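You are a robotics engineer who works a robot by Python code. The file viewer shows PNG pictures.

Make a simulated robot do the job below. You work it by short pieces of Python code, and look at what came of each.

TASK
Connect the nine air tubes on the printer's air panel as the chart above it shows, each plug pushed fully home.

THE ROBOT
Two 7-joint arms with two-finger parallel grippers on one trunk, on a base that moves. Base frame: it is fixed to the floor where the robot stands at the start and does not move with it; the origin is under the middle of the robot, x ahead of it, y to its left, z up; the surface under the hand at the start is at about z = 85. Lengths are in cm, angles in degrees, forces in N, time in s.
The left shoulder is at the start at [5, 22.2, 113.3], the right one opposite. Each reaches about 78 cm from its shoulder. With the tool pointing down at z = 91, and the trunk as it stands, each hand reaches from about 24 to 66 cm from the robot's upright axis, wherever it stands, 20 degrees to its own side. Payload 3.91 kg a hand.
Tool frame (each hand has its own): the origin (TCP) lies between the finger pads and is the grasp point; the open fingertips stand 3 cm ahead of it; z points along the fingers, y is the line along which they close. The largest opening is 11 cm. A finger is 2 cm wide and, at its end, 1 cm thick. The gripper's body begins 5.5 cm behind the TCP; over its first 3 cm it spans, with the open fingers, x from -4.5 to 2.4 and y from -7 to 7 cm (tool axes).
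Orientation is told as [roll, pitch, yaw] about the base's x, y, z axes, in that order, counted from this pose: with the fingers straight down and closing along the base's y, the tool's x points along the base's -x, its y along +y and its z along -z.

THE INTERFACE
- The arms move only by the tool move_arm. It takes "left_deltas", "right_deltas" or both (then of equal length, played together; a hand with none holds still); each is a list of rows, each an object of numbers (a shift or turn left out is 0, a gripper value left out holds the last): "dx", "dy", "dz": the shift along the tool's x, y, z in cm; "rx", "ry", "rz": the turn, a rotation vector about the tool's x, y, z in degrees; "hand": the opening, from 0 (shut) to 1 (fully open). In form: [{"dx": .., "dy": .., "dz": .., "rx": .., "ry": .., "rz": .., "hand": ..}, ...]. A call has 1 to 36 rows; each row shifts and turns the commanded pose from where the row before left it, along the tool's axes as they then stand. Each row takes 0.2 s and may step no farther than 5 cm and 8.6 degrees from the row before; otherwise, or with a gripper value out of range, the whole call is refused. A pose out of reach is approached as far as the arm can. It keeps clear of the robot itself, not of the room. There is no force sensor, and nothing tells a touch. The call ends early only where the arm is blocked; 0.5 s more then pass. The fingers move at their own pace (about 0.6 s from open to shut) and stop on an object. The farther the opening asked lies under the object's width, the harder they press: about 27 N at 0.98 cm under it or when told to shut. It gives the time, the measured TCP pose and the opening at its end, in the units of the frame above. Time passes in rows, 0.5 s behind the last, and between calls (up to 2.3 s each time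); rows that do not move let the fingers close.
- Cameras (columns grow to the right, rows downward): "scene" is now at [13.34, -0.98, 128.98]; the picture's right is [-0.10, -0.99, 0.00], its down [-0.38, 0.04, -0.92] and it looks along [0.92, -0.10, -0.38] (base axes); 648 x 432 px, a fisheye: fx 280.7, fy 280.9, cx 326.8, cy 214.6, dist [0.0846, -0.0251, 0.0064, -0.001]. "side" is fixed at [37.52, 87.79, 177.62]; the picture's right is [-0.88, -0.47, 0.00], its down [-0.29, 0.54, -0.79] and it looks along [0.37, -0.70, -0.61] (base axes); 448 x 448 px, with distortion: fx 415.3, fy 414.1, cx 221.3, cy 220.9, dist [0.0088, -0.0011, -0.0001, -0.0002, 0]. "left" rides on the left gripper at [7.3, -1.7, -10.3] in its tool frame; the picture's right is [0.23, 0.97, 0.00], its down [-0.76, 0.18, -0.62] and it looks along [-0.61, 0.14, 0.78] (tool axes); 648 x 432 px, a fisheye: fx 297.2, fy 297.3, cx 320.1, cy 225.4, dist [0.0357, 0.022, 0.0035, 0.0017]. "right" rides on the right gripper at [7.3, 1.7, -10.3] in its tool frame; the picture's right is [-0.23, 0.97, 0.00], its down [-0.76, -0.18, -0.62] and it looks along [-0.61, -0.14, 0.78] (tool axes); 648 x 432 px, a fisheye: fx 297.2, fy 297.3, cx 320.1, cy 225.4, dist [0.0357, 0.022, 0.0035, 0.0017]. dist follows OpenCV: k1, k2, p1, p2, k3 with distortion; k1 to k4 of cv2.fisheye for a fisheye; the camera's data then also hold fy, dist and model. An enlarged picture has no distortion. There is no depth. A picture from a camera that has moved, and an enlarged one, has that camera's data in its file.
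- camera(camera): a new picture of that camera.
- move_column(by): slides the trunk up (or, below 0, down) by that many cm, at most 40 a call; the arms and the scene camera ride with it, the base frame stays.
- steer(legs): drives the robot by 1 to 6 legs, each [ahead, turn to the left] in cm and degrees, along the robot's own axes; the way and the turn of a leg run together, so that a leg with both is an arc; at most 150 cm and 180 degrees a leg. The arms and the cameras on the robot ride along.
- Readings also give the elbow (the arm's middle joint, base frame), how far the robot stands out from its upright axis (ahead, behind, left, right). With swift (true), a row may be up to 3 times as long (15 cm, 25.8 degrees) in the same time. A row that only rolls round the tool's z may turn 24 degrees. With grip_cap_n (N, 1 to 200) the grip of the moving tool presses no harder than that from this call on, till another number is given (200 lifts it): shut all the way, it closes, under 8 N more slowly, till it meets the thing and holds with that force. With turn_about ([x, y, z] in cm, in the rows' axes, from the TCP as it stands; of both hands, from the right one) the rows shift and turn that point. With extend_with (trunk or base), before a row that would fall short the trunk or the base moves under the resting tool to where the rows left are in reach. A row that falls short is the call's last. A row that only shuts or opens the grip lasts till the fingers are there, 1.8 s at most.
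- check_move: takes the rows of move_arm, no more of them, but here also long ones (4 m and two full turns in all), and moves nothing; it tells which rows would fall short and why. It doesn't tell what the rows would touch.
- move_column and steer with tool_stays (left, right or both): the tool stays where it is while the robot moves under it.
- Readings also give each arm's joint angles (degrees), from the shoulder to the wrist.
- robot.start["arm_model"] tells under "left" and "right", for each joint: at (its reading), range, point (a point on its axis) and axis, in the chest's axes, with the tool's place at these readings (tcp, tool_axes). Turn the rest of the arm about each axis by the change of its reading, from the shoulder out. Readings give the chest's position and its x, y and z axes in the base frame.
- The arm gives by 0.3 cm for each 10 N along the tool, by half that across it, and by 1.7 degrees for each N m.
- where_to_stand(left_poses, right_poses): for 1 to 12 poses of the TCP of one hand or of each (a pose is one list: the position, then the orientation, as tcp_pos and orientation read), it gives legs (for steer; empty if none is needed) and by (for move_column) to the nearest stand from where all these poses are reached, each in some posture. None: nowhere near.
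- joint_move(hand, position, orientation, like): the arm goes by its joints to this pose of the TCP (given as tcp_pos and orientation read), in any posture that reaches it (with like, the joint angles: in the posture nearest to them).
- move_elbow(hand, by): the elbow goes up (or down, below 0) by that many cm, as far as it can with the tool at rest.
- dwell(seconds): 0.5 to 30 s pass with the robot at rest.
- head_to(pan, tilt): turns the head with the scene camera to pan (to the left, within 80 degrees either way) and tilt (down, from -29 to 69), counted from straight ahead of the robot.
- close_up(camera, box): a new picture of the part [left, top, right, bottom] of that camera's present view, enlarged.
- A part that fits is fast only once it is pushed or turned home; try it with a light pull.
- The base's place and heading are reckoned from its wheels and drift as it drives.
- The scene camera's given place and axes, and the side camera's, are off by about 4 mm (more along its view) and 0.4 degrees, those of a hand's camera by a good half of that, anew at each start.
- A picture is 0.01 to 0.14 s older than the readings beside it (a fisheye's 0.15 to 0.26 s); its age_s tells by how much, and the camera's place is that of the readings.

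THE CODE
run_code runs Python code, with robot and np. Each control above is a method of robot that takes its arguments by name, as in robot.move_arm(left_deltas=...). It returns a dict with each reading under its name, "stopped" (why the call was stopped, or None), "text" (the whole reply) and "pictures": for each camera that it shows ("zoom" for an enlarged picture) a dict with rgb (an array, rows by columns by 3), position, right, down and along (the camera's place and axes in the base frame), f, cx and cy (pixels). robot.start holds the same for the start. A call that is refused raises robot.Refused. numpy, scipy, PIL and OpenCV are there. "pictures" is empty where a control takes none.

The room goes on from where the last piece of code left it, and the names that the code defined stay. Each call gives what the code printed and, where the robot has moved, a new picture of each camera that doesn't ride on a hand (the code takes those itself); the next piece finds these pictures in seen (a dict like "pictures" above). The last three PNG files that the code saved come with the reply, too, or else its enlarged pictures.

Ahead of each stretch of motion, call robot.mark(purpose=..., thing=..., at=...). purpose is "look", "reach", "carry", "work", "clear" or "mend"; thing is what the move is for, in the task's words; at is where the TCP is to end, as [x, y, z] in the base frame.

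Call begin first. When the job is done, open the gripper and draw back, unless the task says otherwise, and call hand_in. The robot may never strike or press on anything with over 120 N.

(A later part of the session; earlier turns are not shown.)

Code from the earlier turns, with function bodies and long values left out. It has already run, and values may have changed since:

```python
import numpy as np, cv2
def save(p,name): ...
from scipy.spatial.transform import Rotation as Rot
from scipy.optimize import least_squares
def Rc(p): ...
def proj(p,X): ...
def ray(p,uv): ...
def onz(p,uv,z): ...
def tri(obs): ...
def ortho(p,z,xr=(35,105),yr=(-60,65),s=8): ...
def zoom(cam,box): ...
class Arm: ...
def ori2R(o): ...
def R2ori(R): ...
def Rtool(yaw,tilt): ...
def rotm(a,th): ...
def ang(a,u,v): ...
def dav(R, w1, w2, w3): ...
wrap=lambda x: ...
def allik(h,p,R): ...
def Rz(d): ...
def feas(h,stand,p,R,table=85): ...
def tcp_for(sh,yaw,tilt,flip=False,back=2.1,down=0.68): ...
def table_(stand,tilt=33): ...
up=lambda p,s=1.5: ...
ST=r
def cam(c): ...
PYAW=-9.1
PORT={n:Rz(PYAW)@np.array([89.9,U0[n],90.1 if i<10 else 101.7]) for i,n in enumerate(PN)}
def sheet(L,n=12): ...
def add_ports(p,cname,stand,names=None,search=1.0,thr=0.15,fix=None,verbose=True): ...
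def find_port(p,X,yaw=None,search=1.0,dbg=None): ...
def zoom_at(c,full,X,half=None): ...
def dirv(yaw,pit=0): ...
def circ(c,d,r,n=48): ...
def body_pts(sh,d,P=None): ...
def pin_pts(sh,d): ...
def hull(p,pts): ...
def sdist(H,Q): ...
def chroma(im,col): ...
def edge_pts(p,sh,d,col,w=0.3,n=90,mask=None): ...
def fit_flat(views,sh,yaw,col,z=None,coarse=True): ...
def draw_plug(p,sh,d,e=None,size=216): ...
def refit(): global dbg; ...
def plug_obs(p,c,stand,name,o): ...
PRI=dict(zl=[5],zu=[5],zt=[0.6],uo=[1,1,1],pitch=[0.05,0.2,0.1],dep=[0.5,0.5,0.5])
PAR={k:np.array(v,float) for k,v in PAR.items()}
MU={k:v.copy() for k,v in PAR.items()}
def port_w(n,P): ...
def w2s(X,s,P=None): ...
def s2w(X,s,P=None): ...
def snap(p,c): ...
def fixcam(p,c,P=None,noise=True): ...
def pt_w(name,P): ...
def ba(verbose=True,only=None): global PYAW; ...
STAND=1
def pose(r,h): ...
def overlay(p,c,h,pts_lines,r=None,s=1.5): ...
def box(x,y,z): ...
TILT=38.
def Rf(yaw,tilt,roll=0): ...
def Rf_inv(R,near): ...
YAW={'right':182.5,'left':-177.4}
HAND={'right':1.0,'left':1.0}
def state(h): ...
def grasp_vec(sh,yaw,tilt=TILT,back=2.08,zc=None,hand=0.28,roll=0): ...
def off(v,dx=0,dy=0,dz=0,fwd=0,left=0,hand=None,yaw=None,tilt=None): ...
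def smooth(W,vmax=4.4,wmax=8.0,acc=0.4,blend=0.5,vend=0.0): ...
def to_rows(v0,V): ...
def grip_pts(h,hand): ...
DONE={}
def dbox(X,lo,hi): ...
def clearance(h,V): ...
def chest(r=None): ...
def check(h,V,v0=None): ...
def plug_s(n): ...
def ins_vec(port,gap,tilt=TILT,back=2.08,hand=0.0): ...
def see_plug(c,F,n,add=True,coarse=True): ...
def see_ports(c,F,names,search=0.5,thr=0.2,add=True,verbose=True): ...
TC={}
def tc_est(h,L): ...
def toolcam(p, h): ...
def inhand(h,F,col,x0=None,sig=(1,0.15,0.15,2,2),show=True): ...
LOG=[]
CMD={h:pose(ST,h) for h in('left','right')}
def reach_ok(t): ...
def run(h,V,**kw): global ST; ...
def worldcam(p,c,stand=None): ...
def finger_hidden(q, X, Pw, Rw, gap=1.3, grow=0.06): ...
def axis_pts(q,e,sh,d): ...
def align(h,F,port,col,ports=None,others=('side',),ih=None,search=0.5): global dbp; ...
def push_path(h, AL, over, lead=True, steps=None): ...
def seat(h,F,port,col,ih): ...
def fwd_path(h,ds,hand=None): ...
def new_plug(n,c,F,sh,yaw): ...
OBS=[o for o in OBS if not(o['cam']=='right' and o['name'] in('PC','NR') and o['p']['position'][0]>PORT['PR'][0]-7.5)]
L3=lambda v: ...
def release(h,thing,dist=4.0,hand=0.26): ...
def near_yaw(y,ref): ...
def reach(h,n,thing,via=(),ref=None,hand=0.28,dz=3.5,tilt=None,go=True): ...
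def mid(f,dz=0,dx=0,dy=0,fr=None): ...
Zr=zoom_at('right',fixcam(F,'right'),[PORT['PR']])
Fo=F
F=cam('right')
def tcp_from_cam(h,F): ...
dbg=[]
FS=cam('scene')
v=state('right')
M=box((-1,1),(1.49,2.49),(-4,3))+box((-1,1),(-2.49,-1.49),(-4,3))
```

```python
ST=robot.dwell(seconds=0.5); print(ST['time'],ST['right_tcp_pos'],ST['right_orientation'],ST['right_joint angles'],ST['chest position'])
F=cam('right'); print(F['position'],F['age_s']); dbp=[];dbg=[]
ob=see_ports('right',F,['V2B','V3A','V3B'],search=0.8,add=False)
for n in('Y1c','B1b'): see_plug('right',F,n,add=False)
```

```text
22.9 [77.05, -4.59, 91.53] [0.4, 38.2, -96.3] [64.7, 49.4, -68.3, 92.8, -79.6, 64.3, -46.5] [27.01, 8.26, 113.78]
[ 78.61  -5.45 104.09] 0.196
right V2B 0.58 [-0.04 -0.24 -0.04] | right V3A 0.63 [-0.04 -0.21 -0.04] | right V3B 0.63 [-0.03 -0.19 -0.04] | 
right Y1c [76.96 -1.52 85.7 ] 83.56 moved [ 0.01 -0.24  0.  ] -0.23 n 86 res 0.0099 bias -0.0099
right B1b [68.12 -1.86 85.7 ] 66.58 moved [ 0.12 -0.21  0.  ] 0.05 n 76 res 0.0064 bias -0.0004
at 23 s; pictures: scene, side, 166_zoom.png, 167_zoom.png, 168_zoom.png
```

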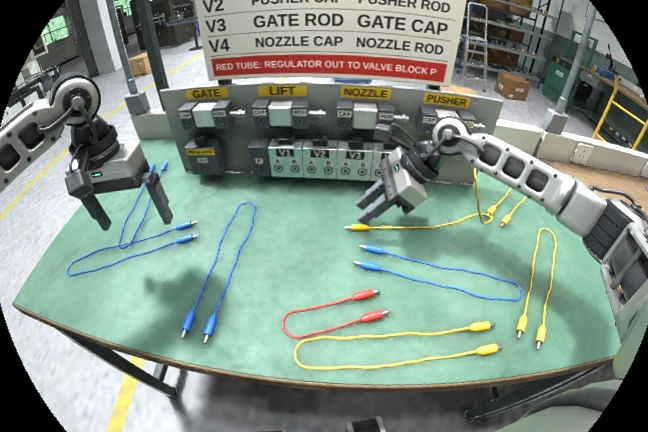

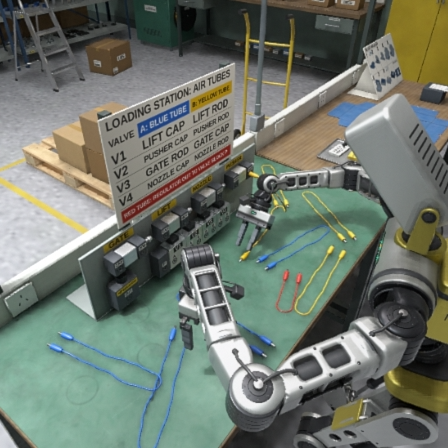

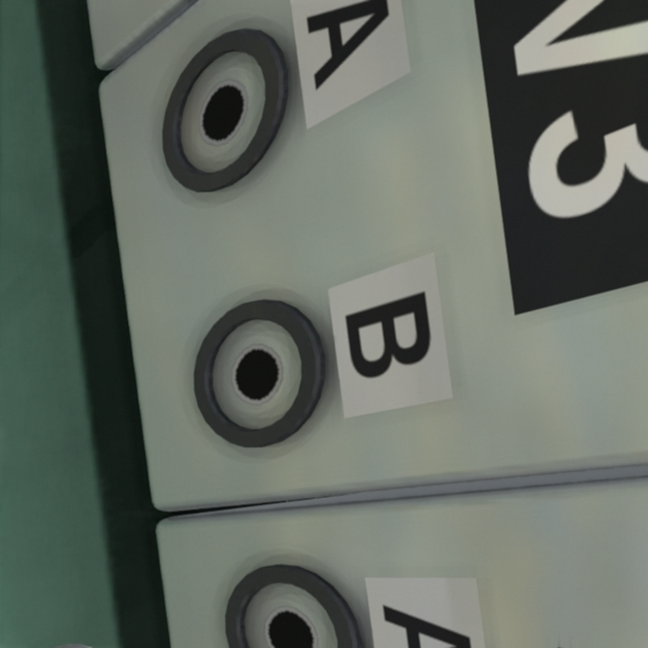

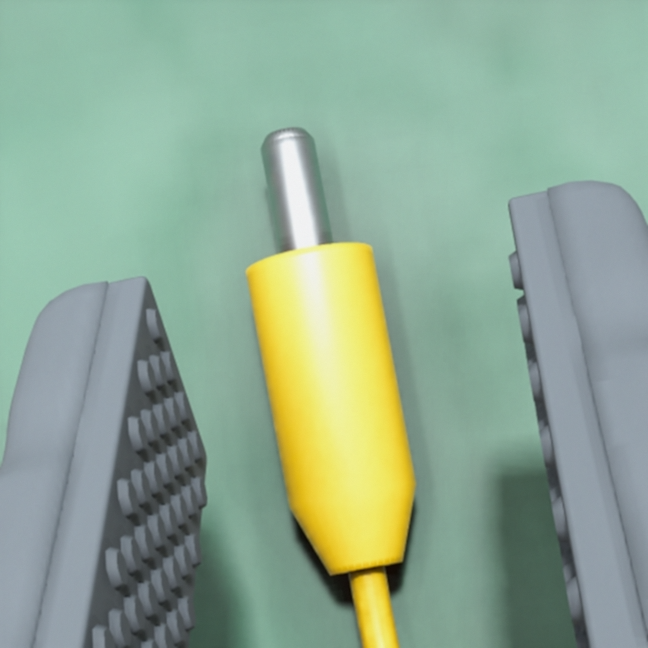

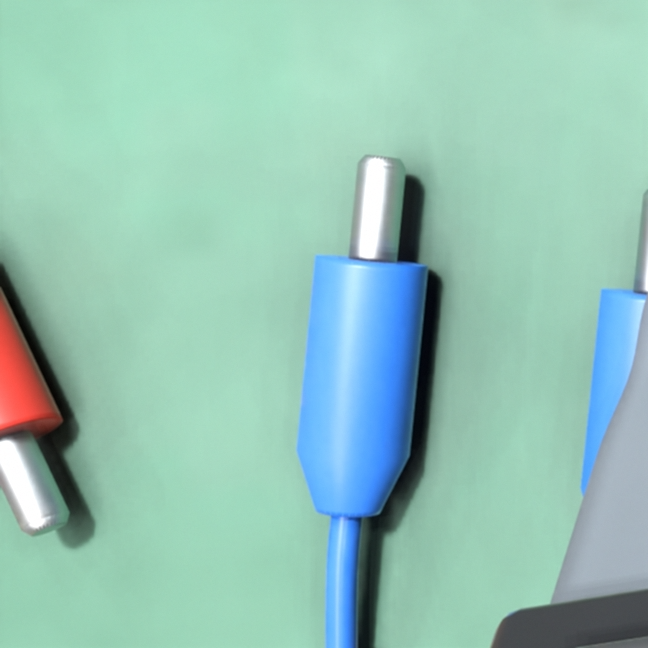

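```python
for o in OBS:
    if o['cam']=='right' and o['p']['position'][0]>75:
        k=snap(o['p'],'right'); PRI[k]=[0.3]*3+[0.4]*3
dbp=[];dbg=[]
see_ports('right',F,['V2B','V3A','V3B','V4A'],search=0.6); see_plug('right',F,'Y1c'); see_plug('right',F,'Rb'); see_plug('right',F,'B1b')
FS=cam('scene'); see_ports('scene',FS,['V1A','V2B','V3A','LC','GC','OUT','NC'],search=0.5); see_plug('scene',FS,'Y1c'); see_plug('scene',FS,'B1b')
ba()
def still(V,n=2): return np.vstack([V]+[V[-1:]]*n)
def reach(h,n,thing,via=(),ref=None,hand=0.28,dz=3.0,tilt=None,go=True):
    sh,yw=plug_s(n); v0=state(h); yw=near_yaw(yw,v0[3] if ref is None else ref)
    g=grasp_vec(sh,yw,hand=hand,tilt=tilt or TILT); pre=off(g,dz=dz)
    W=[v0]+[w(v0,pre) if callable(w) else w for w in via]+[pre]; V=smooth(W)
    t=check(h,np.vstack([V,[g]])); c=clearance(h,V)
    if not reach_ok(t) or c[:,0].min()<0.8 or c[:,1].min()<1.5 or c[:,2].min()<0.5 or c[:,3].min()<3 or not go: print('NOT RUN'); return None
    robot.mark(purpose='reach',thing=thing,at=L3(g)); return run(h,still(V,1))
def pick(h,F,n,thing,zc=84.98,back=2.08):
    global dbg; dbg=[]
    o=see_plug(h,F,n,add=False); assert o and o['res']<0.02 and o['n']>40
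    v0=state(h); pc,Rcm=tcp_from_cam(h,fixcam(F,h,noise=False)); pc0,_=tcp_from_cam(h,F)
    yw=near_yaw(o['yaw'],v0[3]); g=grasp_vec(o['sh'],yw,zc=zc,hand=v0[6],back=back)
    g[:2]+=(v0[:3]-pc0)[:2]; g[2]+=0.5*(v0[2]-pc0[2])
    V=smooth([v0,off(g,dz=1.5),g],vmax=1.6,acc=0.5); V=np.vstack([V,[g],[off(g,hand=0)]])
    robot.mark(purpose='reach',thing=thing,at=L3(g)); F=run(h,V)
    return F,1.1<ST[h+'_finger_gap']<1.42
def carry(h,port,thing,via,gap=3.0,go=True,vmax=4):
    v0=state(h); pre=ins_vec(port,gap); pre[3]=near_yaw(pre[3],0)
    W=[v0]+[w(v0,pre) if callable(w) else w for w in via]+[off(pre,fwd=-2.0,dz=0.3),pre]; V=smooth(W,vmax=vmax)
    t=check(h,np.vstack([V,[off(pre,fwd=gap+1)]])); c=clearance(h,V); print('clear',c.min(0),c.argmin(0))
    if not reach_ok(t) or c[:,0].min()<0.8 or c[:,2].min()<0.3 or c[:,3].min()<3 or not go: print('NOT RUN'); return None
    robot.mark(purpose='carry',thing=thing,at=L3(pre)); return run(h,still(V,2))
def lift(dz,**k): return lambda a,b:off(a,dz=dz,**k)
F,ok=pick('right',F,'Y1c','yellow air tube, second plug'); im1=dbg[0]
if ok:
    F=carry('right','V2B','yellow air tube to V2 B',[lift(3.5,dx=1),mid(0.55,dz=2.5,fr=0.65)])
    if F is not None:
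        AL=align('right',F,'V2B','Y'); save(AL['img'],'a.png'); save(up(F),'b.png')
```

```text
right V2B 0.58 [-0.04 -0.24 -0.04] | right V3A 0.63 [-0.04 -0.21 -0.04] | right V3B 0.63 [-0.03 -0.19 -0.04] | right V4A 0.59 [-0.03 -0.17 -0.04] | 
right Y1c [76.96 -1.51 85.7 ] 83.56 moved [ 0.01 -0.24  0.  ] -0.22 n 83 res 0.0096 bias -0.0094
right Rb [58.29 -3.32 85.7 ] -79.97 moved [ 0.22 -0.23  0.  ] 0.16 n 78 res 0.0071 bias -0.0071
right B1b [68.13 -1.86 85.7 ] 66.49 moved [ 0.13 -0.21  0.  ] -0.04 n 81 res 0.0092 bias 0.0017
scene V1A 0.75 [0.01 0.03 0.  ] | scene V2B 0.65 [ 0.    0.01 -0.01] | scene V3A 0.66 [0.01 0.03 0.01] | scene LC 0.68 [ 0.    0.03 -0.  ] | scene GC 0.77 [ 0.01  0.03 -0.02] | scene OUT 0.78 [ 0.    0.03 -0.02] | scene NC 0.66 [ 0.    0.02 -0.  ] | 
scene Y1c [76.92 -1.28 85.7 ] 83.61 moved [-0.03 -0.01  0.  ] -0.17 n 86 res 0.0092 bias 0.0061
scene B1b [67.97 -1.63 85.7 ] 66.36 moved [-0.03  0.01  0.  ] -0.16 n 72 res 0.0065 bias 0.0064
zl [89.94] +- [0.13]
zu [101.73] +- [0.13]
zt [85.64] +- [0.13]
uo [18.5  4.3 19.6] +- [0.02 0.01 0.01]
pitch [ 3.8 17.   8.2] +- [0. 0. 0.]
dep [-0. -0. -0.] +- [0. 0. 0.]
m_scene [ 0.15 -0.21 -0.07  0.01  0.45 -0.07] +- [0.1  0.1  0.13 0.07 0.08 0.07]
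m_side [ 0.09  0.17  0.01 -0.14  0.23 -0.07] +- [0.21 0.16 0.15 0.05 0.1  0.08]
m_left [ 0.14  0.12 -0.04  0.06 -0.02  0.01] +- [0.1  0.11 0.16 0.13 0.16 0.1 ]
m_right [-0.14 -0.13  0.11 -0.07  0.05 -0.01] +- [0.07 0.08 0.13 0.08 0.07 0.09]
s0 [92.92 12.89 -9.41] +- [0.11 0.14 0.12]
s1 [92.76 13.07 -9.48] +- [0.08 0.07 0.09]
right Y1c [76.86 -1.39 85.7 ] 83.55 moved [-0.   -0.01  0.  ] -0.01 n 85 res 0.0075 bias -0.0075
right t 24.5 at [76.16 -4.32 87.92 83.36 37.8   0.08] err [-0.23  0.12 -0.09 -0.19 -0.2   0.08] gap 1.25 q [61.1, 49.1, -69.7, 92.8, -81.6, 60.9, -47.6] chest [26.99, 8.25, 113.79]
   reading minus: cmd [0.09 0.02 0.01]  cam [-0.04  0.04 -0.06]  fk [-0.04 -0.04 -0.06]
rows 16 min clear panel/table/plugs/other hand [-0.5   1.38  6.93 18.6 ] at [15  0  0 13]
every row is in reach
clear [ 3.5   1.38  6.93 18.6 ] [14  0  0 13]
right t 28.0 at [84.69  2.87 92.27 -9.31 38.1   0.24] err [-0.14  0.03  0.05  0.17  0.1   0.24] gap 1.25 q [69.8, 20.1, -74.9, 88.8, -146.2, 87.4, 75.4] chest [26.97, 8.23, 113.57]
   reading minus: cmd [-0.04  0.04  0.06]  cam [-0.14  0.03  0.02]  fk [ 0.06 -0.11  0.14]
right V1A 0.5 [0.01 0.08 0.13] | right V1B 0.47 [0.01 0.07 0.15] | right V2A 0.54 [0.01 0.08 0.17] | right V2B 0.52 [0.02 0.09 0.18] | right V3A 0.54 [0.02 0.12 0.21] | right V3B 0.51 [0.03 0.16 0.23] | right V4A 0.49 [0.03 0.21 0.25] | 
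camera shift [ 0.1   0.02  0.08 -0.01  0.03  0.15]
in hand: ahead,left,up,yaw,pitch [1.99 0.06 0.64 0.08 0.45] n 120 res 0.29
hand camera: shoulder [-3.12 -0.01 -0.12] tip [-1.73 -0.   -0.1 ] yaw,pitch [0.25 0.52]
all cameras: shoulder [-3.12 -0.   -0.13] tip [-1.72  0.   -0.12] yaw,pitch [0.34 0.19] n [109, 1]
at 28 s; pictures: scene, side, a.png, b.png
```

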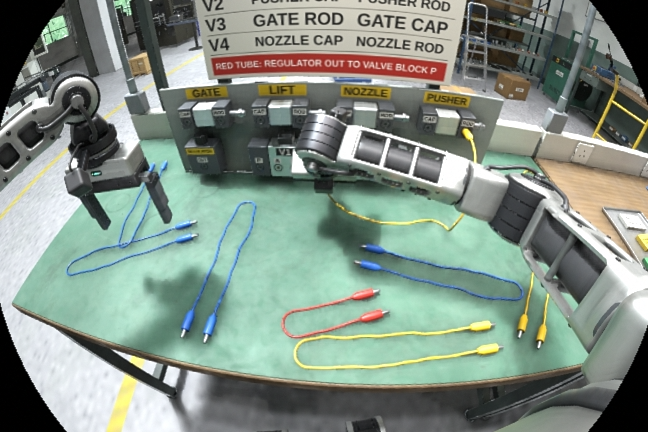

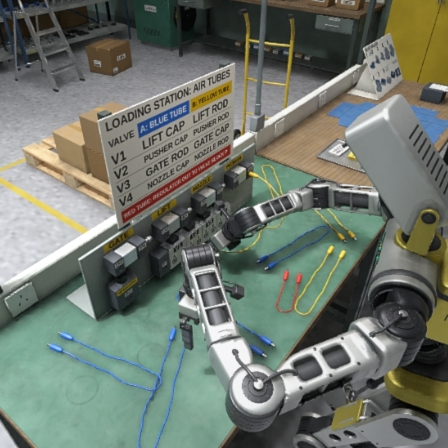

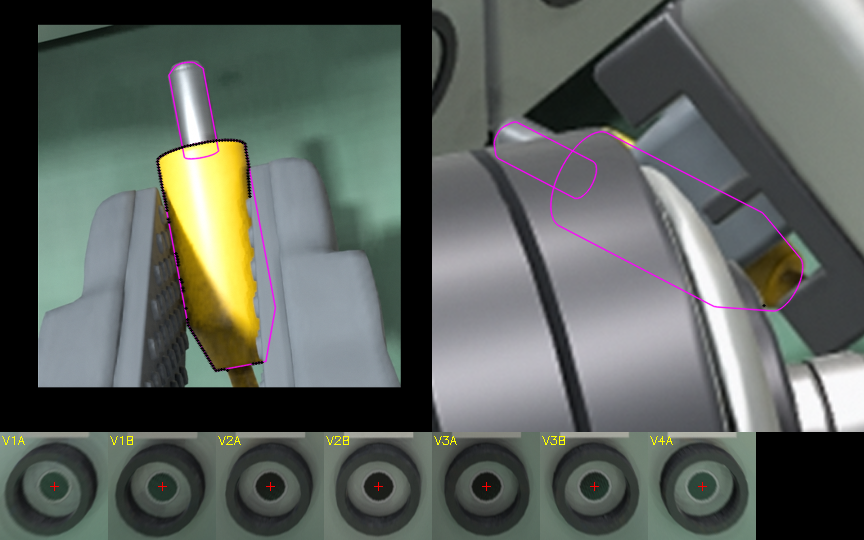

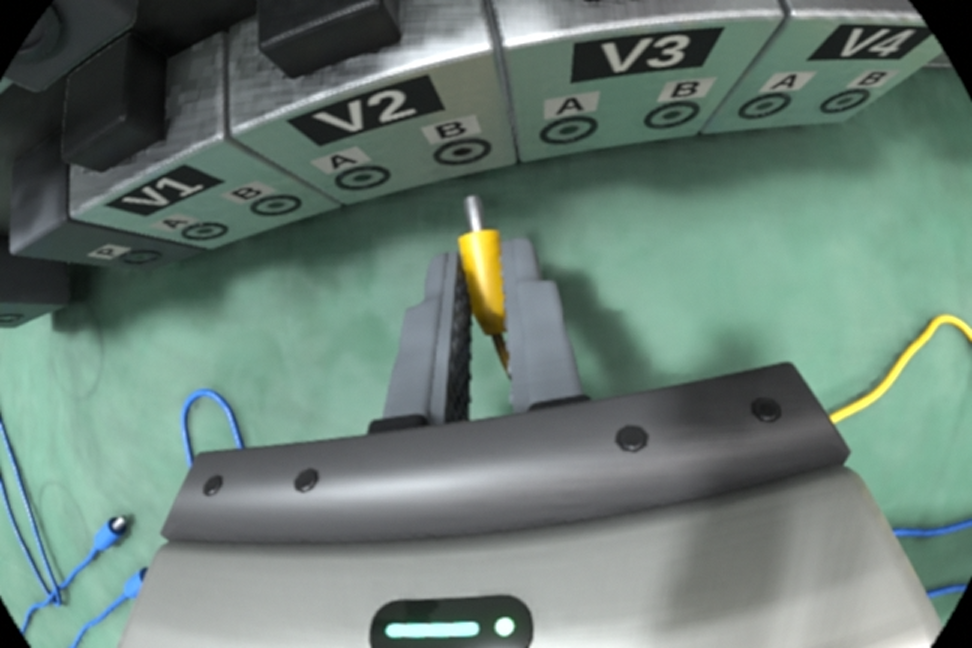

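```python
def relocate(c,F,names,search=0.5,sig=(0.12,0.15)):
    ob=see_ports(c,F,names,search=search,thr=0.3); k=snap(F,c)
    if ob and c!='side':
        PAR[k]=np.zeros(6);MU[k]=np.zeros(6);PRI[k]=[sig[0]]*3+[sig[1]]*3; ba(0,only=lambda kk:kk==k); print(c,'shift',PAR[k])
    return ob
FLc=cam('left'); relocate('left',FLc,['V2A','V2B','V3A','V3B'])
AL=align('right',F,'V2B','Y',ports=[],others=('side','left')) if False else AL
q=worldcam(zoom_at('left',worldcam(FLc,'left'),[AL['x'][:3]],half=45),'left')
e,sc=edge_pts(q,AL['x'][:3],dirv(*AL['x'][3:]),'Y',0.2)
save(draw_plug(q,AL['x'][:3],dirv(*AL['x'][3:]),None,800),'a.png')
```

```text
left V2A 0.55 [-0.01 -0.03  0.  ] | left V2B 0.55 [-0.01 -0.04 -0.  ] | 
left shift [ 0.01  0.    0.01  0.    0.02 -0.01]
at 28 s; pictures: a.png
```

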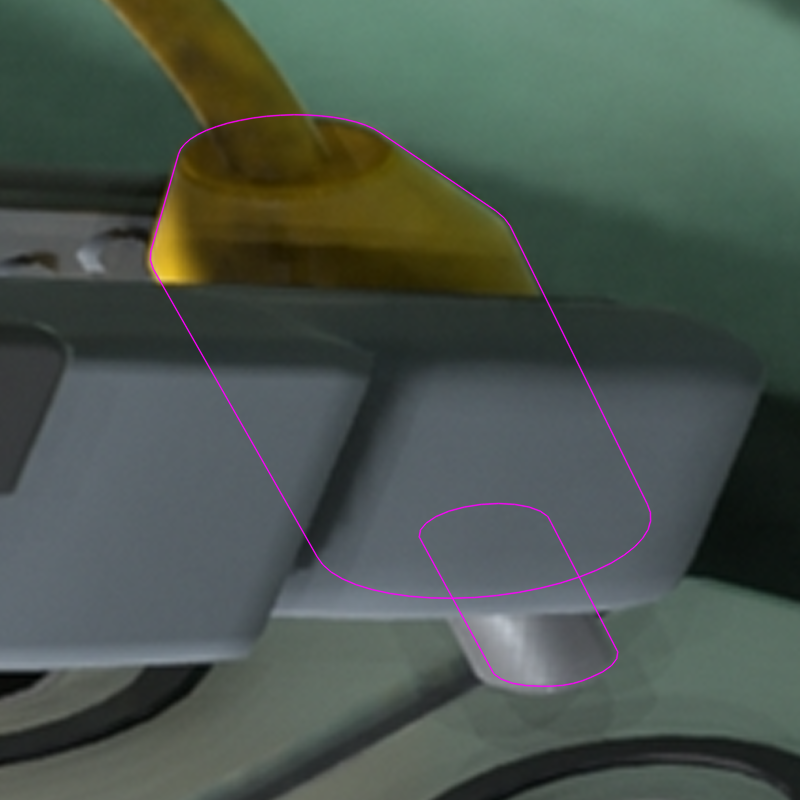

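```python
def insert(h,AL,thing,over=0.95,pull=0.28):
    V=push_path(h,AL,over); a=off(V[-1],dx=0); d=dirv(PYAW)
    b=a.copy(); b[:3]-=d*(over+pull)*0.55; c=a.copy(); c[:3]-=d*(over+pull); home=a[:3]-d*over
    robot.mark(purpose='work',thing=thing,at=L3(home))
    F=run(h,np.vstack([V,[a],[b],[c],[c]])); v=state(h); print('hand is',round(float((v[:3]-home)@d),2),'cm from home pose (command',-pull,')')
    return F,zoom_at(h,fixcam(F,h),[PORT[AL['port']]])
F,Zs=insert('right',AL,'yellow air tube plug into V2 B'); DONE['V2B']='Y'
save(Zs,'a.png')
```

```text
right t 30.5 at [87.77  2.38 92.32 -9.15 37.8   0.32] err [ 0.27 -0.02 -0.07  0.16 -0.3   0.08] gap 1.25 q [71.1, 18.4, -74.1, 80.8, -144.9, 83.0, 70.9] chest [27.22, 8.23, 113.63]
   reading minus: cmd [0.24 0.02 0.  ]  cam [-0.06  0.02  0.1 ]  fk [-0.15 -0.08  0.06]
hand is -0.01 cm from home pose (command -0.28 )
at 31 s; pictures: scene, side, a.png
```

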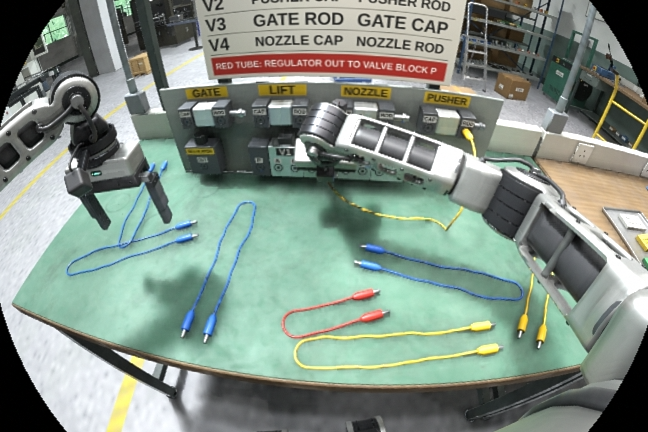

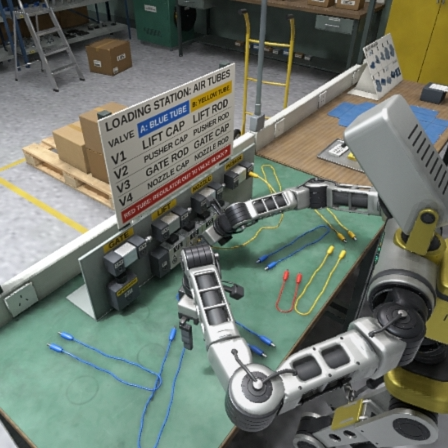

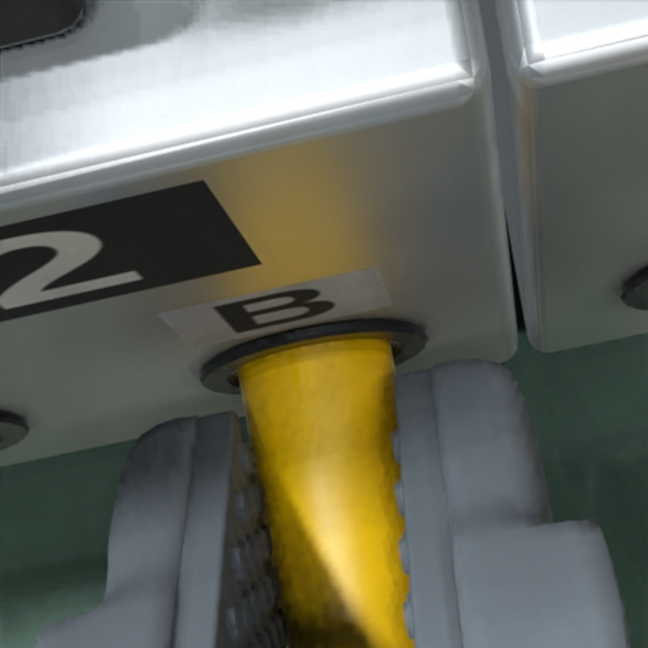

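```python
F=release('right','yellow air tube plug in V2 B'); Zr=zoom_at('right',fixcam(F,'right'),[PORT['V2B']])
F=reach('right','B1a','blue air tube, first plug',via=[mid(0.5,dz=2.0)])
dbg=[]; o=see_plug('right',F,'B1a',add=False)
save(np.hstack([Zr['rgb'],cv2.resize(dbg[0],(648,648))]),'a.png')
```

```text
right t 32.0 at [85.46  2.74 95.89 -9.12 37.9  -0.16] err [-0.14  0.01  0.17  0.03  0.1  -0.47] gap 2.84 q [73.4, 19.9, -72.6, 88.2, -142.9, 90.2, 72.5] chest [27.05, 8.26, 113.65]
   reading minus: cmd [0.09 0.02 0.17]  cam [0.14 0.04 0.06]  fk [0.05 0.07 0.05]
rows 13 min clear panel/table/plugs/other hand [ 3.26 -0.03  2.8  20.45] at [ 0 12  0  0]
every row is in reach
right t 34.8 at [70.46 -6.12 90.69 66.08 38.3  -0.16] err [ 0.1   0.08 -0.26 -0.42  0.3  -0.16] gap 3.06 q [60.9, 64.2, -72.2, 117.8, -95.9, 50.6, -15.0] chest [27.01, 8.32, 113.71]
   reading minus: cmd [ 0.22  0.03 -0.04]  cam [-0.12  0.04  0.06]  fk [ 0.05 -0.14 -0.03]
right B1a [71.45 -3.37 85.7 ] 67.39 moved [-0.16 -0.04  0.  ] 0.89 n 86 res 0.0164 bias -0.0164
at 35 s; pictures: scene, side, a.png
```

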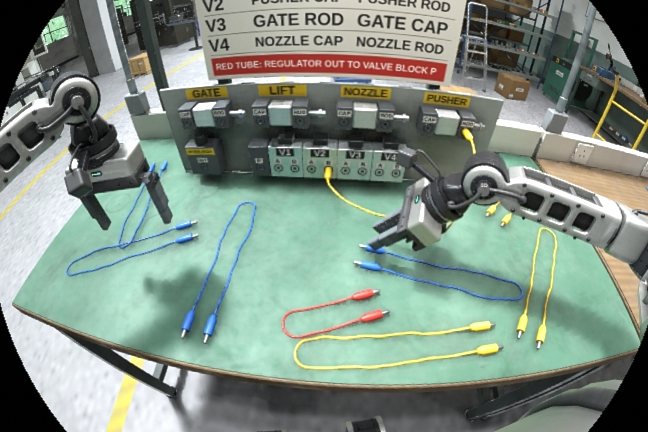

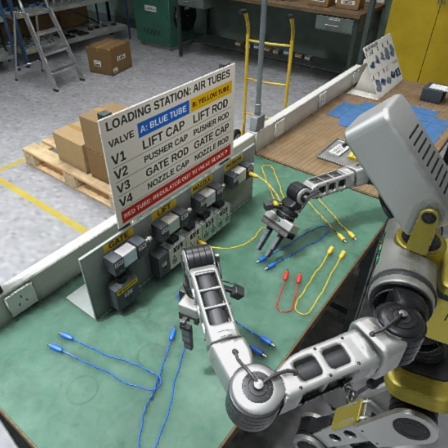

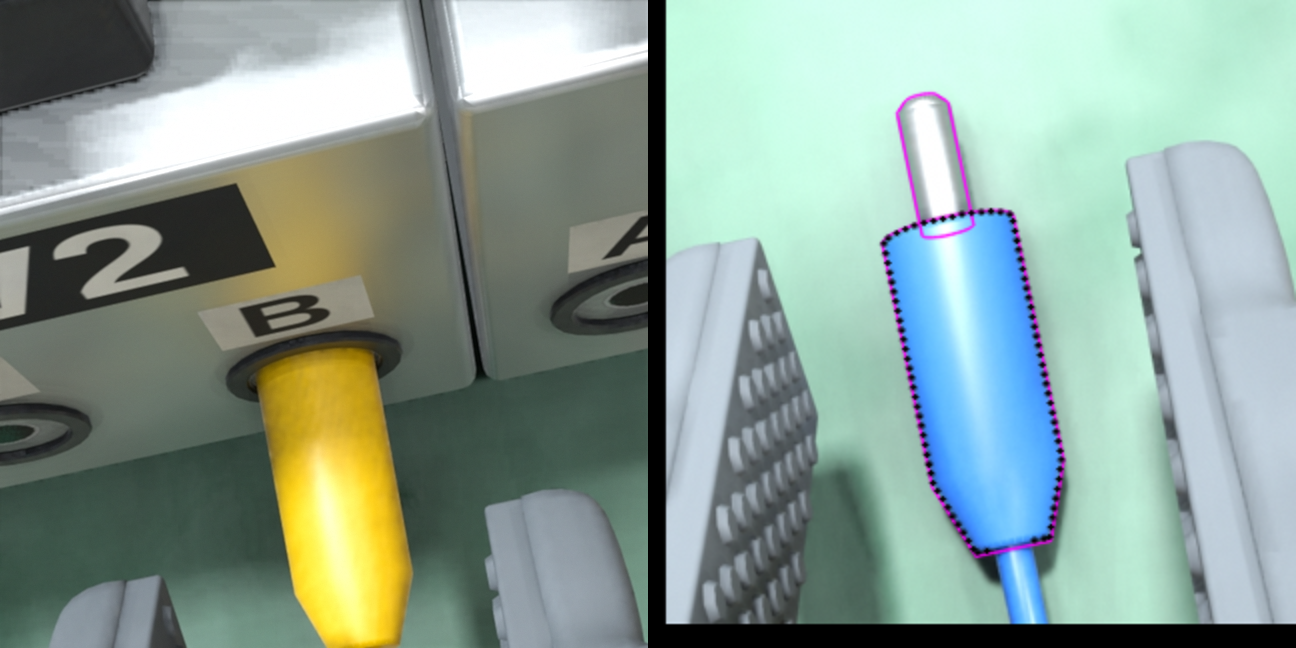

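```python
def cmd_fix(h):
    # rigid offset between my summed rows and the readings in free air
    L=[l for l in LOG if l['h']==h and l.get('stand',1)==STAND and not(l['st'][h+'_finger_gap']<1.5 and s2w(l['st'][h+'_tcp_pos'],STAND)[0]>-4.2)][-14:]
    if len(L)<3: return None
    c0=np.mean([l['cmd'][0] for l in L],0)
    def f(x):
        Rr=Rot.from_rotvec(x[3:]).as_matrix(); out=[]
        for l in L:
            P,R=pose(l['st'],h); out+=[(Rr@(l['cmd'][0]-c0)+c0+x[:3]-P)/0.1,Rot.from_matrix(Rr@l['cmd'][1]@R.T).as_rotvec()/np.radians(0.2)]
        return np.concatenate(out)
    s=least_squares(f,np.zeros(6),loss='soft_l1'); Rr=Rot.from_rotvec(s.x[3:]).as_matrix()
    return Rr@(CMD[h][0]-c0)+c0+s.x[:3],Rr@CMD[h][1],s
p_,R_,s=cmd_fix('right'); print(s.x[:3],np.degrees(s.x[3:])); print(s.fun.reshape(-1,6)*[.1,.1,.1,.2,.2,.2]); print(p_,Rf_inv(R_,66),state('right'))
```

```text
[0.11 0.06 0.06] [-0.21 -0.2   0.01]
[[-0.08 -0.06  0.07  0.04 -0.14 -0.18]
 [ 0.1  -0.09  0.02  0.02 -0.24 -0.28]
 [-0.18  0.1  -0.05 -0.04  0.08  0.05]
 [ 0.05  0.    0.02  0.05 -0.01  0.24]
 [ 0.16  0.   -0.03 -0.17  0.13  0.08]
 [ 0.02  0.04 -0.14  0.19 -0.13 -0.11]
 [-0.09  0.    0.06 -0.02  0.13  0.31]]
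[70.37 -6.12 90.75] [66.38 38.23 -0.04] [70.46 -6.12 90.69 66.08 38.3  -0.16  0.28]
at 35 s; pictures: none, as the robot has not moved
```

```python
def rstate(h):
    p,R=pose(ST,h); o=Rf_inv(R,YAW[h]); return np.r_[p,o,HAND[h]]
_sc={}
def state(h):
    key=(h,len(LOG),ST['time'])
    if key in _sc: return _sc[key].copy()
    p,R=pose(ST,h); o=cmd_fix(h)
    if o is not None:
        if np.linalg.norm(o[0]-p)<0.7 and np.degrees(Rot.from_matrix(o[1]@R.T).magnitude())<2: p,R=o[:2]
        else: print('note: command and reading differ',h,o[0]-p)
    v=np.r_[p,Rf_inv(R,YAW[h]),HAND[h]]; _sc[key]=v; return v.copy()
def run(h,V,**kw):
    global ST
    rows=to_rows(state(h),V)
    for i in range(0,len(rows),36):
        ST=robot.move_arm(**{h+'_deltas':rows[i:i+36]},**kw)
        p,R=CMD[h]
        for r in rows[i:i+36]: p=p+R@[r['dx'],r['dy'],r['dz']]; R=R@Rot.from_rotvec(np.radians([r['rx'],r['ry'],r['rz']])).as_matrix()
        CMD[h]=(p,R)
        if ST['stopped']: print('STOPPED',ST['stopped']); print(ST['text']); break
    YAW[h]=V[-1][3]; HAND[h]=V[-1][6]; v=rstate(h); Fh=cam(h)
    LOG.append(dict(h=h,stand=STAND,st={k:v for k,v in ST.items() if k!='pictures'},cmd=CMD[h]))
    print(h,'t',ST['time'],'at',v[:6],'err',(v-V[-1])[:6],'gap',ST[h+'_finger_gap'],'q',ST[h+'_joint angles'],'chest',ST['chest position'])
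    if ST['stopped']: raise RuntimeError('stopped')
    return Fh
def insert(h,AL,thing,over=0.95,pull=0.28):
    V=push_path(h,AL,over); a=off(V[-1],dx=0); d=dirv(PYAW)
    b=a.copy(); b[:3]-=d*(over+pull)*0.55; c=a.copy(); c[:3]-=d*(over+pull); home=a[:3]-d*over
    robot.mark(purpose='work',thing=thing,at=L3(home))
    F=run(h,np.vstack([V,[a],[b],[c],[c]])); v=rstate(h); print('hand is',round(float((v[:3]-home)@d),2),'cm from home pose (command',-pull,')')
    return F,zoom_at(h,fixcam(F,h),[PORT[AL['port']]])
def reach(h,n,thing,via=(),ref=None,hand=0.28,dz=3.0,tilt=None,go=True):
    sh,yw=plug_s(n); v0=state(h); yw=near_yaw(yw,v0[3] if ref is None else ref)
    g=grasp_vec(sh,yw,hand=hand,tilt=tilt or TILT); pre=off(g,dz=dz)
    W=[v0]+[w(v0,pre) if callable(w) else w for w in via]+[pre]; V=smooth(W)
    t=check(h,np.vstack([V,[g]])); c=clearance(h,V)
    if not reach_ok(t) or c[:,0].min()<0.8 or c[:,1].min()<1.5 or c[:,2].min()<0.5 or c[:,3].min()<3 or not go: print('NOT RUN'); return None
    robot.mark(purpose='reach',thing=thing,at=L3(g)); return run(h,still(V,2))
def pick(h,F,n,thing,zc=84.98,back=2.12,wprior=0.0):
    global dbg; dbg=[]
    o=see_plug(h,F,n,add=False); assert o and o['res']<0.025 and o['n']>40
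    sh0,yw0=plug_s(n); sh=o['sh']*(1-wprior)+sh0*wprior; yw=o['yaw']+wprior*wrap(yw0-o['yaw'])
    v0=state(h); pc0,_=tcp_from_cam(h,F)
    g=grasp_vec(sh,near_yaw(yw,v0[3]),zc=zc,hand=v0[6],back=back); g[:2]+=(v0[:3]-pc0)[:2]*0.5*(1-wprior)
    V=smooth([v0,off(g,dz=1.5),g],vmax=1.6,acc=0.5); V=np.vstack([V,[g],[off(g,hand=0)]])
    robot.mark(purpose='reach',thing=thing,at=L3(g)); F=run(h,V)
    return F,1.1<ST[h+'_finger_gap']<1.42
F,ok=pick('right',F,'B1a','blue air tube, first plug',wprior=0.7)
if ok:
    F=carry('right','V2A','blue air tube to V2 A',[lift(4,dx=0.5),mid(0.55,dz=3,fr=0.7)])
    if F is not None:
        relocate('left',cam('left'),['V2A','V3A'])
        AL=align('right',F,'V2A','B',others=('side','left')); save(AL['img'],'a.png'); save(up(F),'b.png')
```

```text
right B1a [71.45 -3.37 85.7 ] 67.37 moved [-0.16 -0.04  0.  ] 0.88 n 86 res 0.0163 bias -0.0163
right t 36.3 at [70.21 -6.23 87.96 66.61 38.1   0.39] err [-0.07  0.02  0.   -0.15  0.1   0.39] gap 1.29 q [57.8, 63.6, -73.5, 115.9, -97.0, 47.8, -17.5] chest [27.01, 8.32, 113.71]
rows 14 min clear panel/table/plugs/other hand [-0.5   1.47  0.9  14.94] at [13  0 13 11]
every row is in reach
clear [ 3.5   1.47  1.4  14.94] [12  0 12 11]
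right t 39.7 at [85.46  6.58 91.96 -9.46 38.2  -0.08] err [ 0.   -0.   -0.26  0.02  0.2  -0.08] gap 1.29 q [70.1, 12.7, -74.9, 81.0, -148.0, 87.2, 75.1] chest [27.09, 8.33, 113.91]
left V2A 0.53 [-0.   -0.01 -0.01] | 
left shift [ 0.    0.    0.   -0.    0.01 -0.  ]
right P 0.71 [ 0.02  0.11 -0.27] | right V1A 0.49 [ 0.01  0.05 -0.21] | right V1B 0.54 [ 0.    0.02 -0.21] | right V2A 0.51 [-0.  -0.  -0.2] | right V3A 0.52 [-0.01 -0.03 -0.18] | right V3B 0.54 [-0.01 -0.05 -0.18] | 
camera shift [-0.03 -0.02 -0.11  0.04 -0.03  0.05]
in hand: ahead,left,up,yaw,pitch [ 2.25  0.08  0.53  0.36 -0.23] n 106 res 0.15
hand camera: shoulder [-2.61 -0.05 -0.34] tip [-1.21 -0.04 -0.34] yaw,pitch [ 0.43 -0.09]
all cameras: shoulder [-2.62 -0.05 -0.32] tip [-1.22 -0.04 -0.33] yaw,pitch [ 0.6  -0.62] n [106, 0, 19]
at 40 s; pictures: scene, side, a.png, b.png
```

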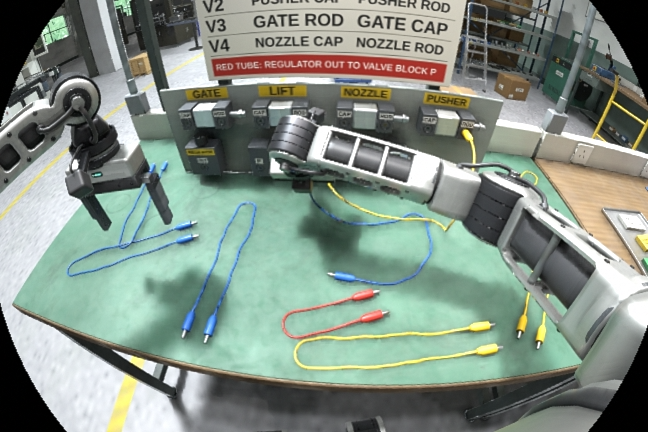

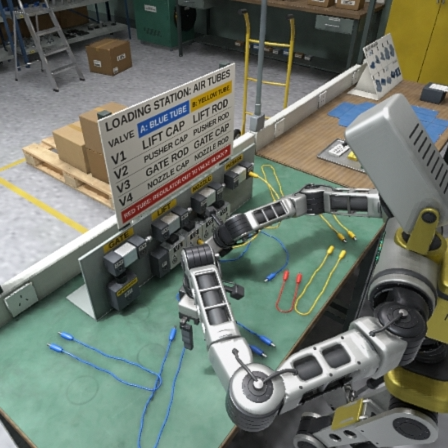

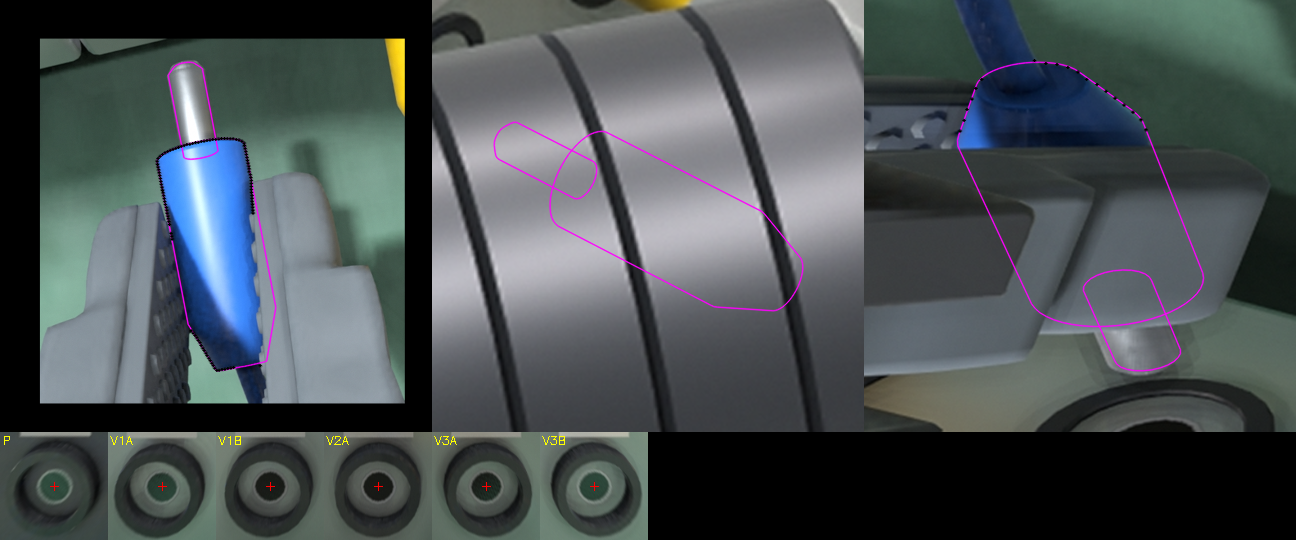

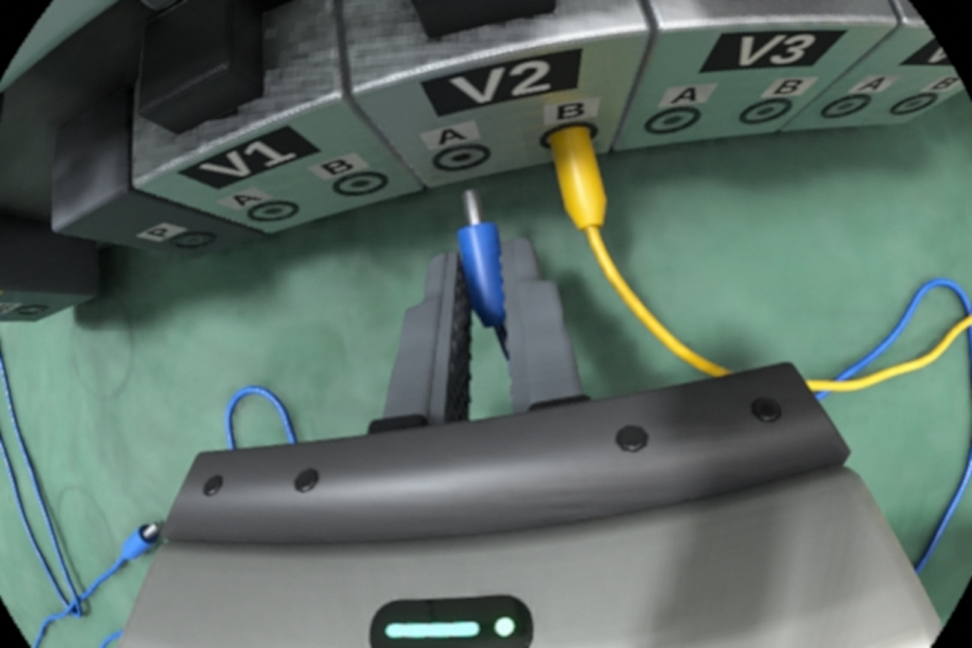

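```python
F,Zs=insert('right',AL,'blue air tube plug into V2 A'); DONE['V2A']='B'
FS=cam('scene'); dbg=[]; new_plug('B1c','scene',FS,onz(fixcam(FS,'scene'),[(334,275)],85.7)[0],75)
save(np.hstack([Zs['rgb'],cv2.resize(dbg[0],(648,648))]),'a.png')
```

```text
right t 42.2 at [88.21  6.21 92.43 -9.4  38.3  -0.  ] err [ 0.44 -0.03 -0.09  0.08  0.28  0.02] gap 1.29 q [71.4, 11.2, -74.3, 74.5, -147.2, 83.5, 71.7] chest [27.24, 8.25, 113.9]
hand is 0.16 cm from home pose (command -0.28 )
scene B1c [66.04  3.13 85.7 ] 70.9 moved [-0.18 -0.26  0.  ] -4.1 n 80 res 0.0075 bias 0.0062
at 42 s; pictures: scene, side, a.png
```

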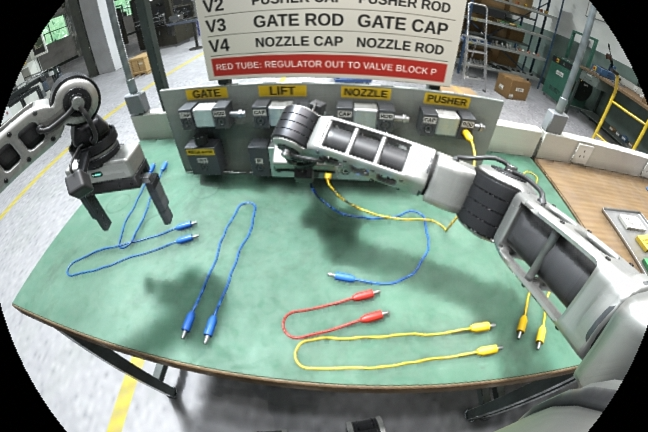

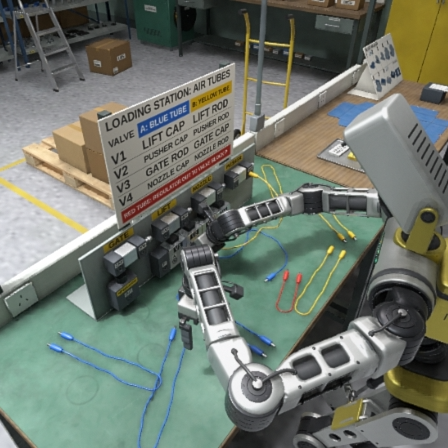

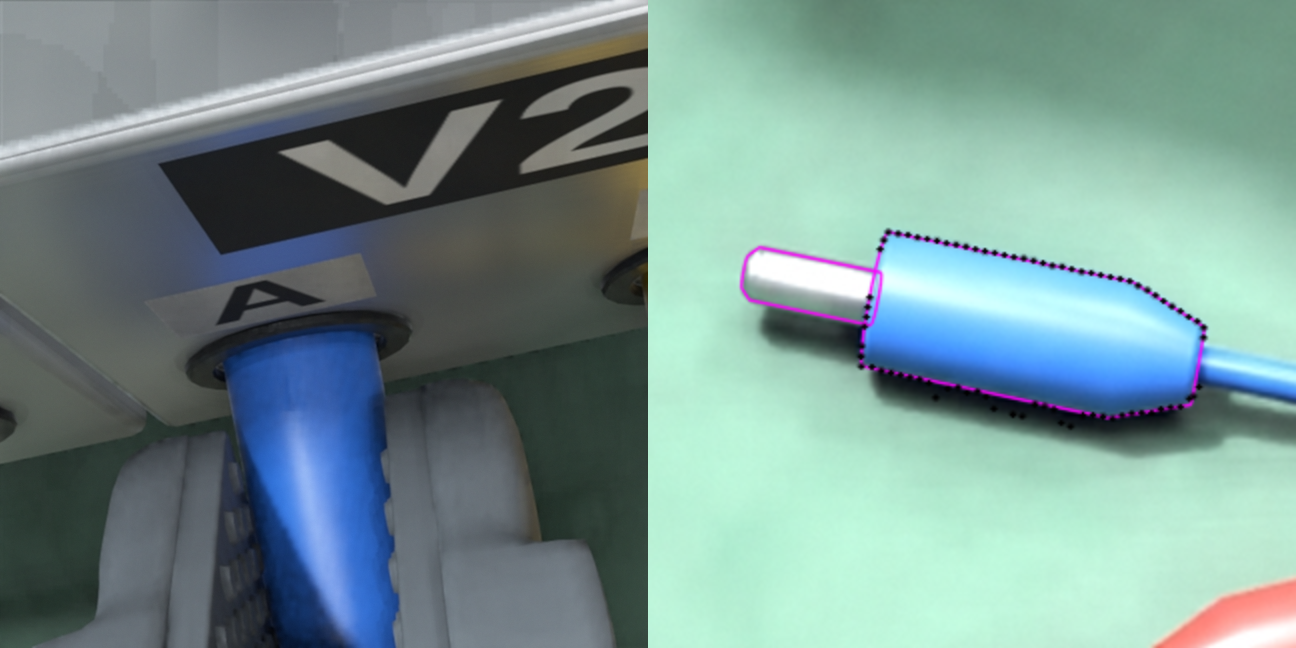

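```python
F=release('right','blue air tube plug in V2 A'); Zr=zoom_at('right',fixcam(F,'right'),[PORT['V2A']])
F=reach('right','B1c','blue air tube, second plug',via=[mid(0.5,dz=2.0)])
F,ok=pick('right',F,'B1c','blue air tube, second plug',zc=84.92); im1=dbg[0]
if ok:
    F=carry('right','PC','blue air tube to PUSHER CAP',[lift(5),mid(0.55,dz=3.5,dx=-2,fr=0.7)])
    if F is not None:
        AL=align('right',F,'PC','B',ports=['PC','NR','NC','V4B','V4A','V3B'],others=('side',)); save(AL['img'],'a.png'); save(up(F),'b.png')
save(np.hstack([Zr['rgb'],cv2.resize(im1,(648,648))]),'c.png')
```

```text
right t 43.6 at [85.82  6.48 95.96 -9.2  37.9  -0.  ] err [ 0.22 -0.12  0.04  0.28 -0.12  0.02] gap 2.84 q [73.6, 12.7, -72.6, 81.9, -144.8, 90.7, 73.2] chest [27.01, 8.22, 113.8]
rows 13 min clear panel/table/plugs/other hand [ 3.97 -0.03  3.15 16.57] at [ 0 12  0  0]
every row is in reach
right t 46.5 at [64.95  0.23 90.78 70.82 37.9   0.16] err [-0.07  0.07 -0.17 -0.08 -0.1   0.16] gap 3.11 q [60.8, 57.9, -75.1, 127.6, -107.4, 53.2, -1.0] chest [27.04, 8.26, 113.99]
right B1c [66.01  3.16 85.7 ] 71.07 moved [-0.03  0.03  0.  ] 0.16 n 86 res 0.004 bias -0.0033
right t 48.2 at [64.81  0.07 88.06 71.2  38.1   0.  ] err [-0.14 -0.07  0.16  0.13  0.1   0.  ] gap 1.25 q [57.3, 57.7, -76.1, 126.2, -110.3, 50.6, -2.7] chest [27.04, 8.27, 113.46]
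rows 15 min clear panel/table/plugs/other hand [-0.5   1.41  5.13 27.47] at [14  0 14  0]
every row is in reach
clear [ 3.5   1.41  5.65 27.47] [13  0 13  0]
right t 51.5 at [ 81.69 -16.65 103.81  -9.48  37.8   -0.24] err [ 0.15  0.24 -0.2  -0.   -0.2  -0.24] gap 1.23 q [77.8, 54.2, -63.6, 108.4, -125.4, 89.5, 59.0] chest [27.02, 8.3, 113.31]
right PC 0.67 [0.03 0.19 0.09] | right NR 0.75 [0.04 0.21 0.05] | right NC 0.72 [0.04 0.24 0.02] | right V4B 0.63 [0.03 0.15 0.07] | right V4A 0.64 [0.03 0.16 0.06] | right V3B 0.45 [0.03 0.18 0.02] | 
camera shift [ 0.2  -0.05  0.06 -0.03 -0.08  0.06]
in hand: ahead,left,up,yaw,pitch [2.2  0.08 0.64 0.48 1.07] n 110 res 0.18
hand camera: shoulder [-2.81  0.11 -0.13] tip [-1.41  0.12 -0.1 ] yaw,pitch [0.58 0.89]
all cameras: shoulder [-2.81  0.11 -0.15] tip [-1.41  0.13 -0.14] yaw,pitch [0.61 0.37] n [103, 25]
at 52 s; pictures: scene, side, a.png, b.png, c.png
```

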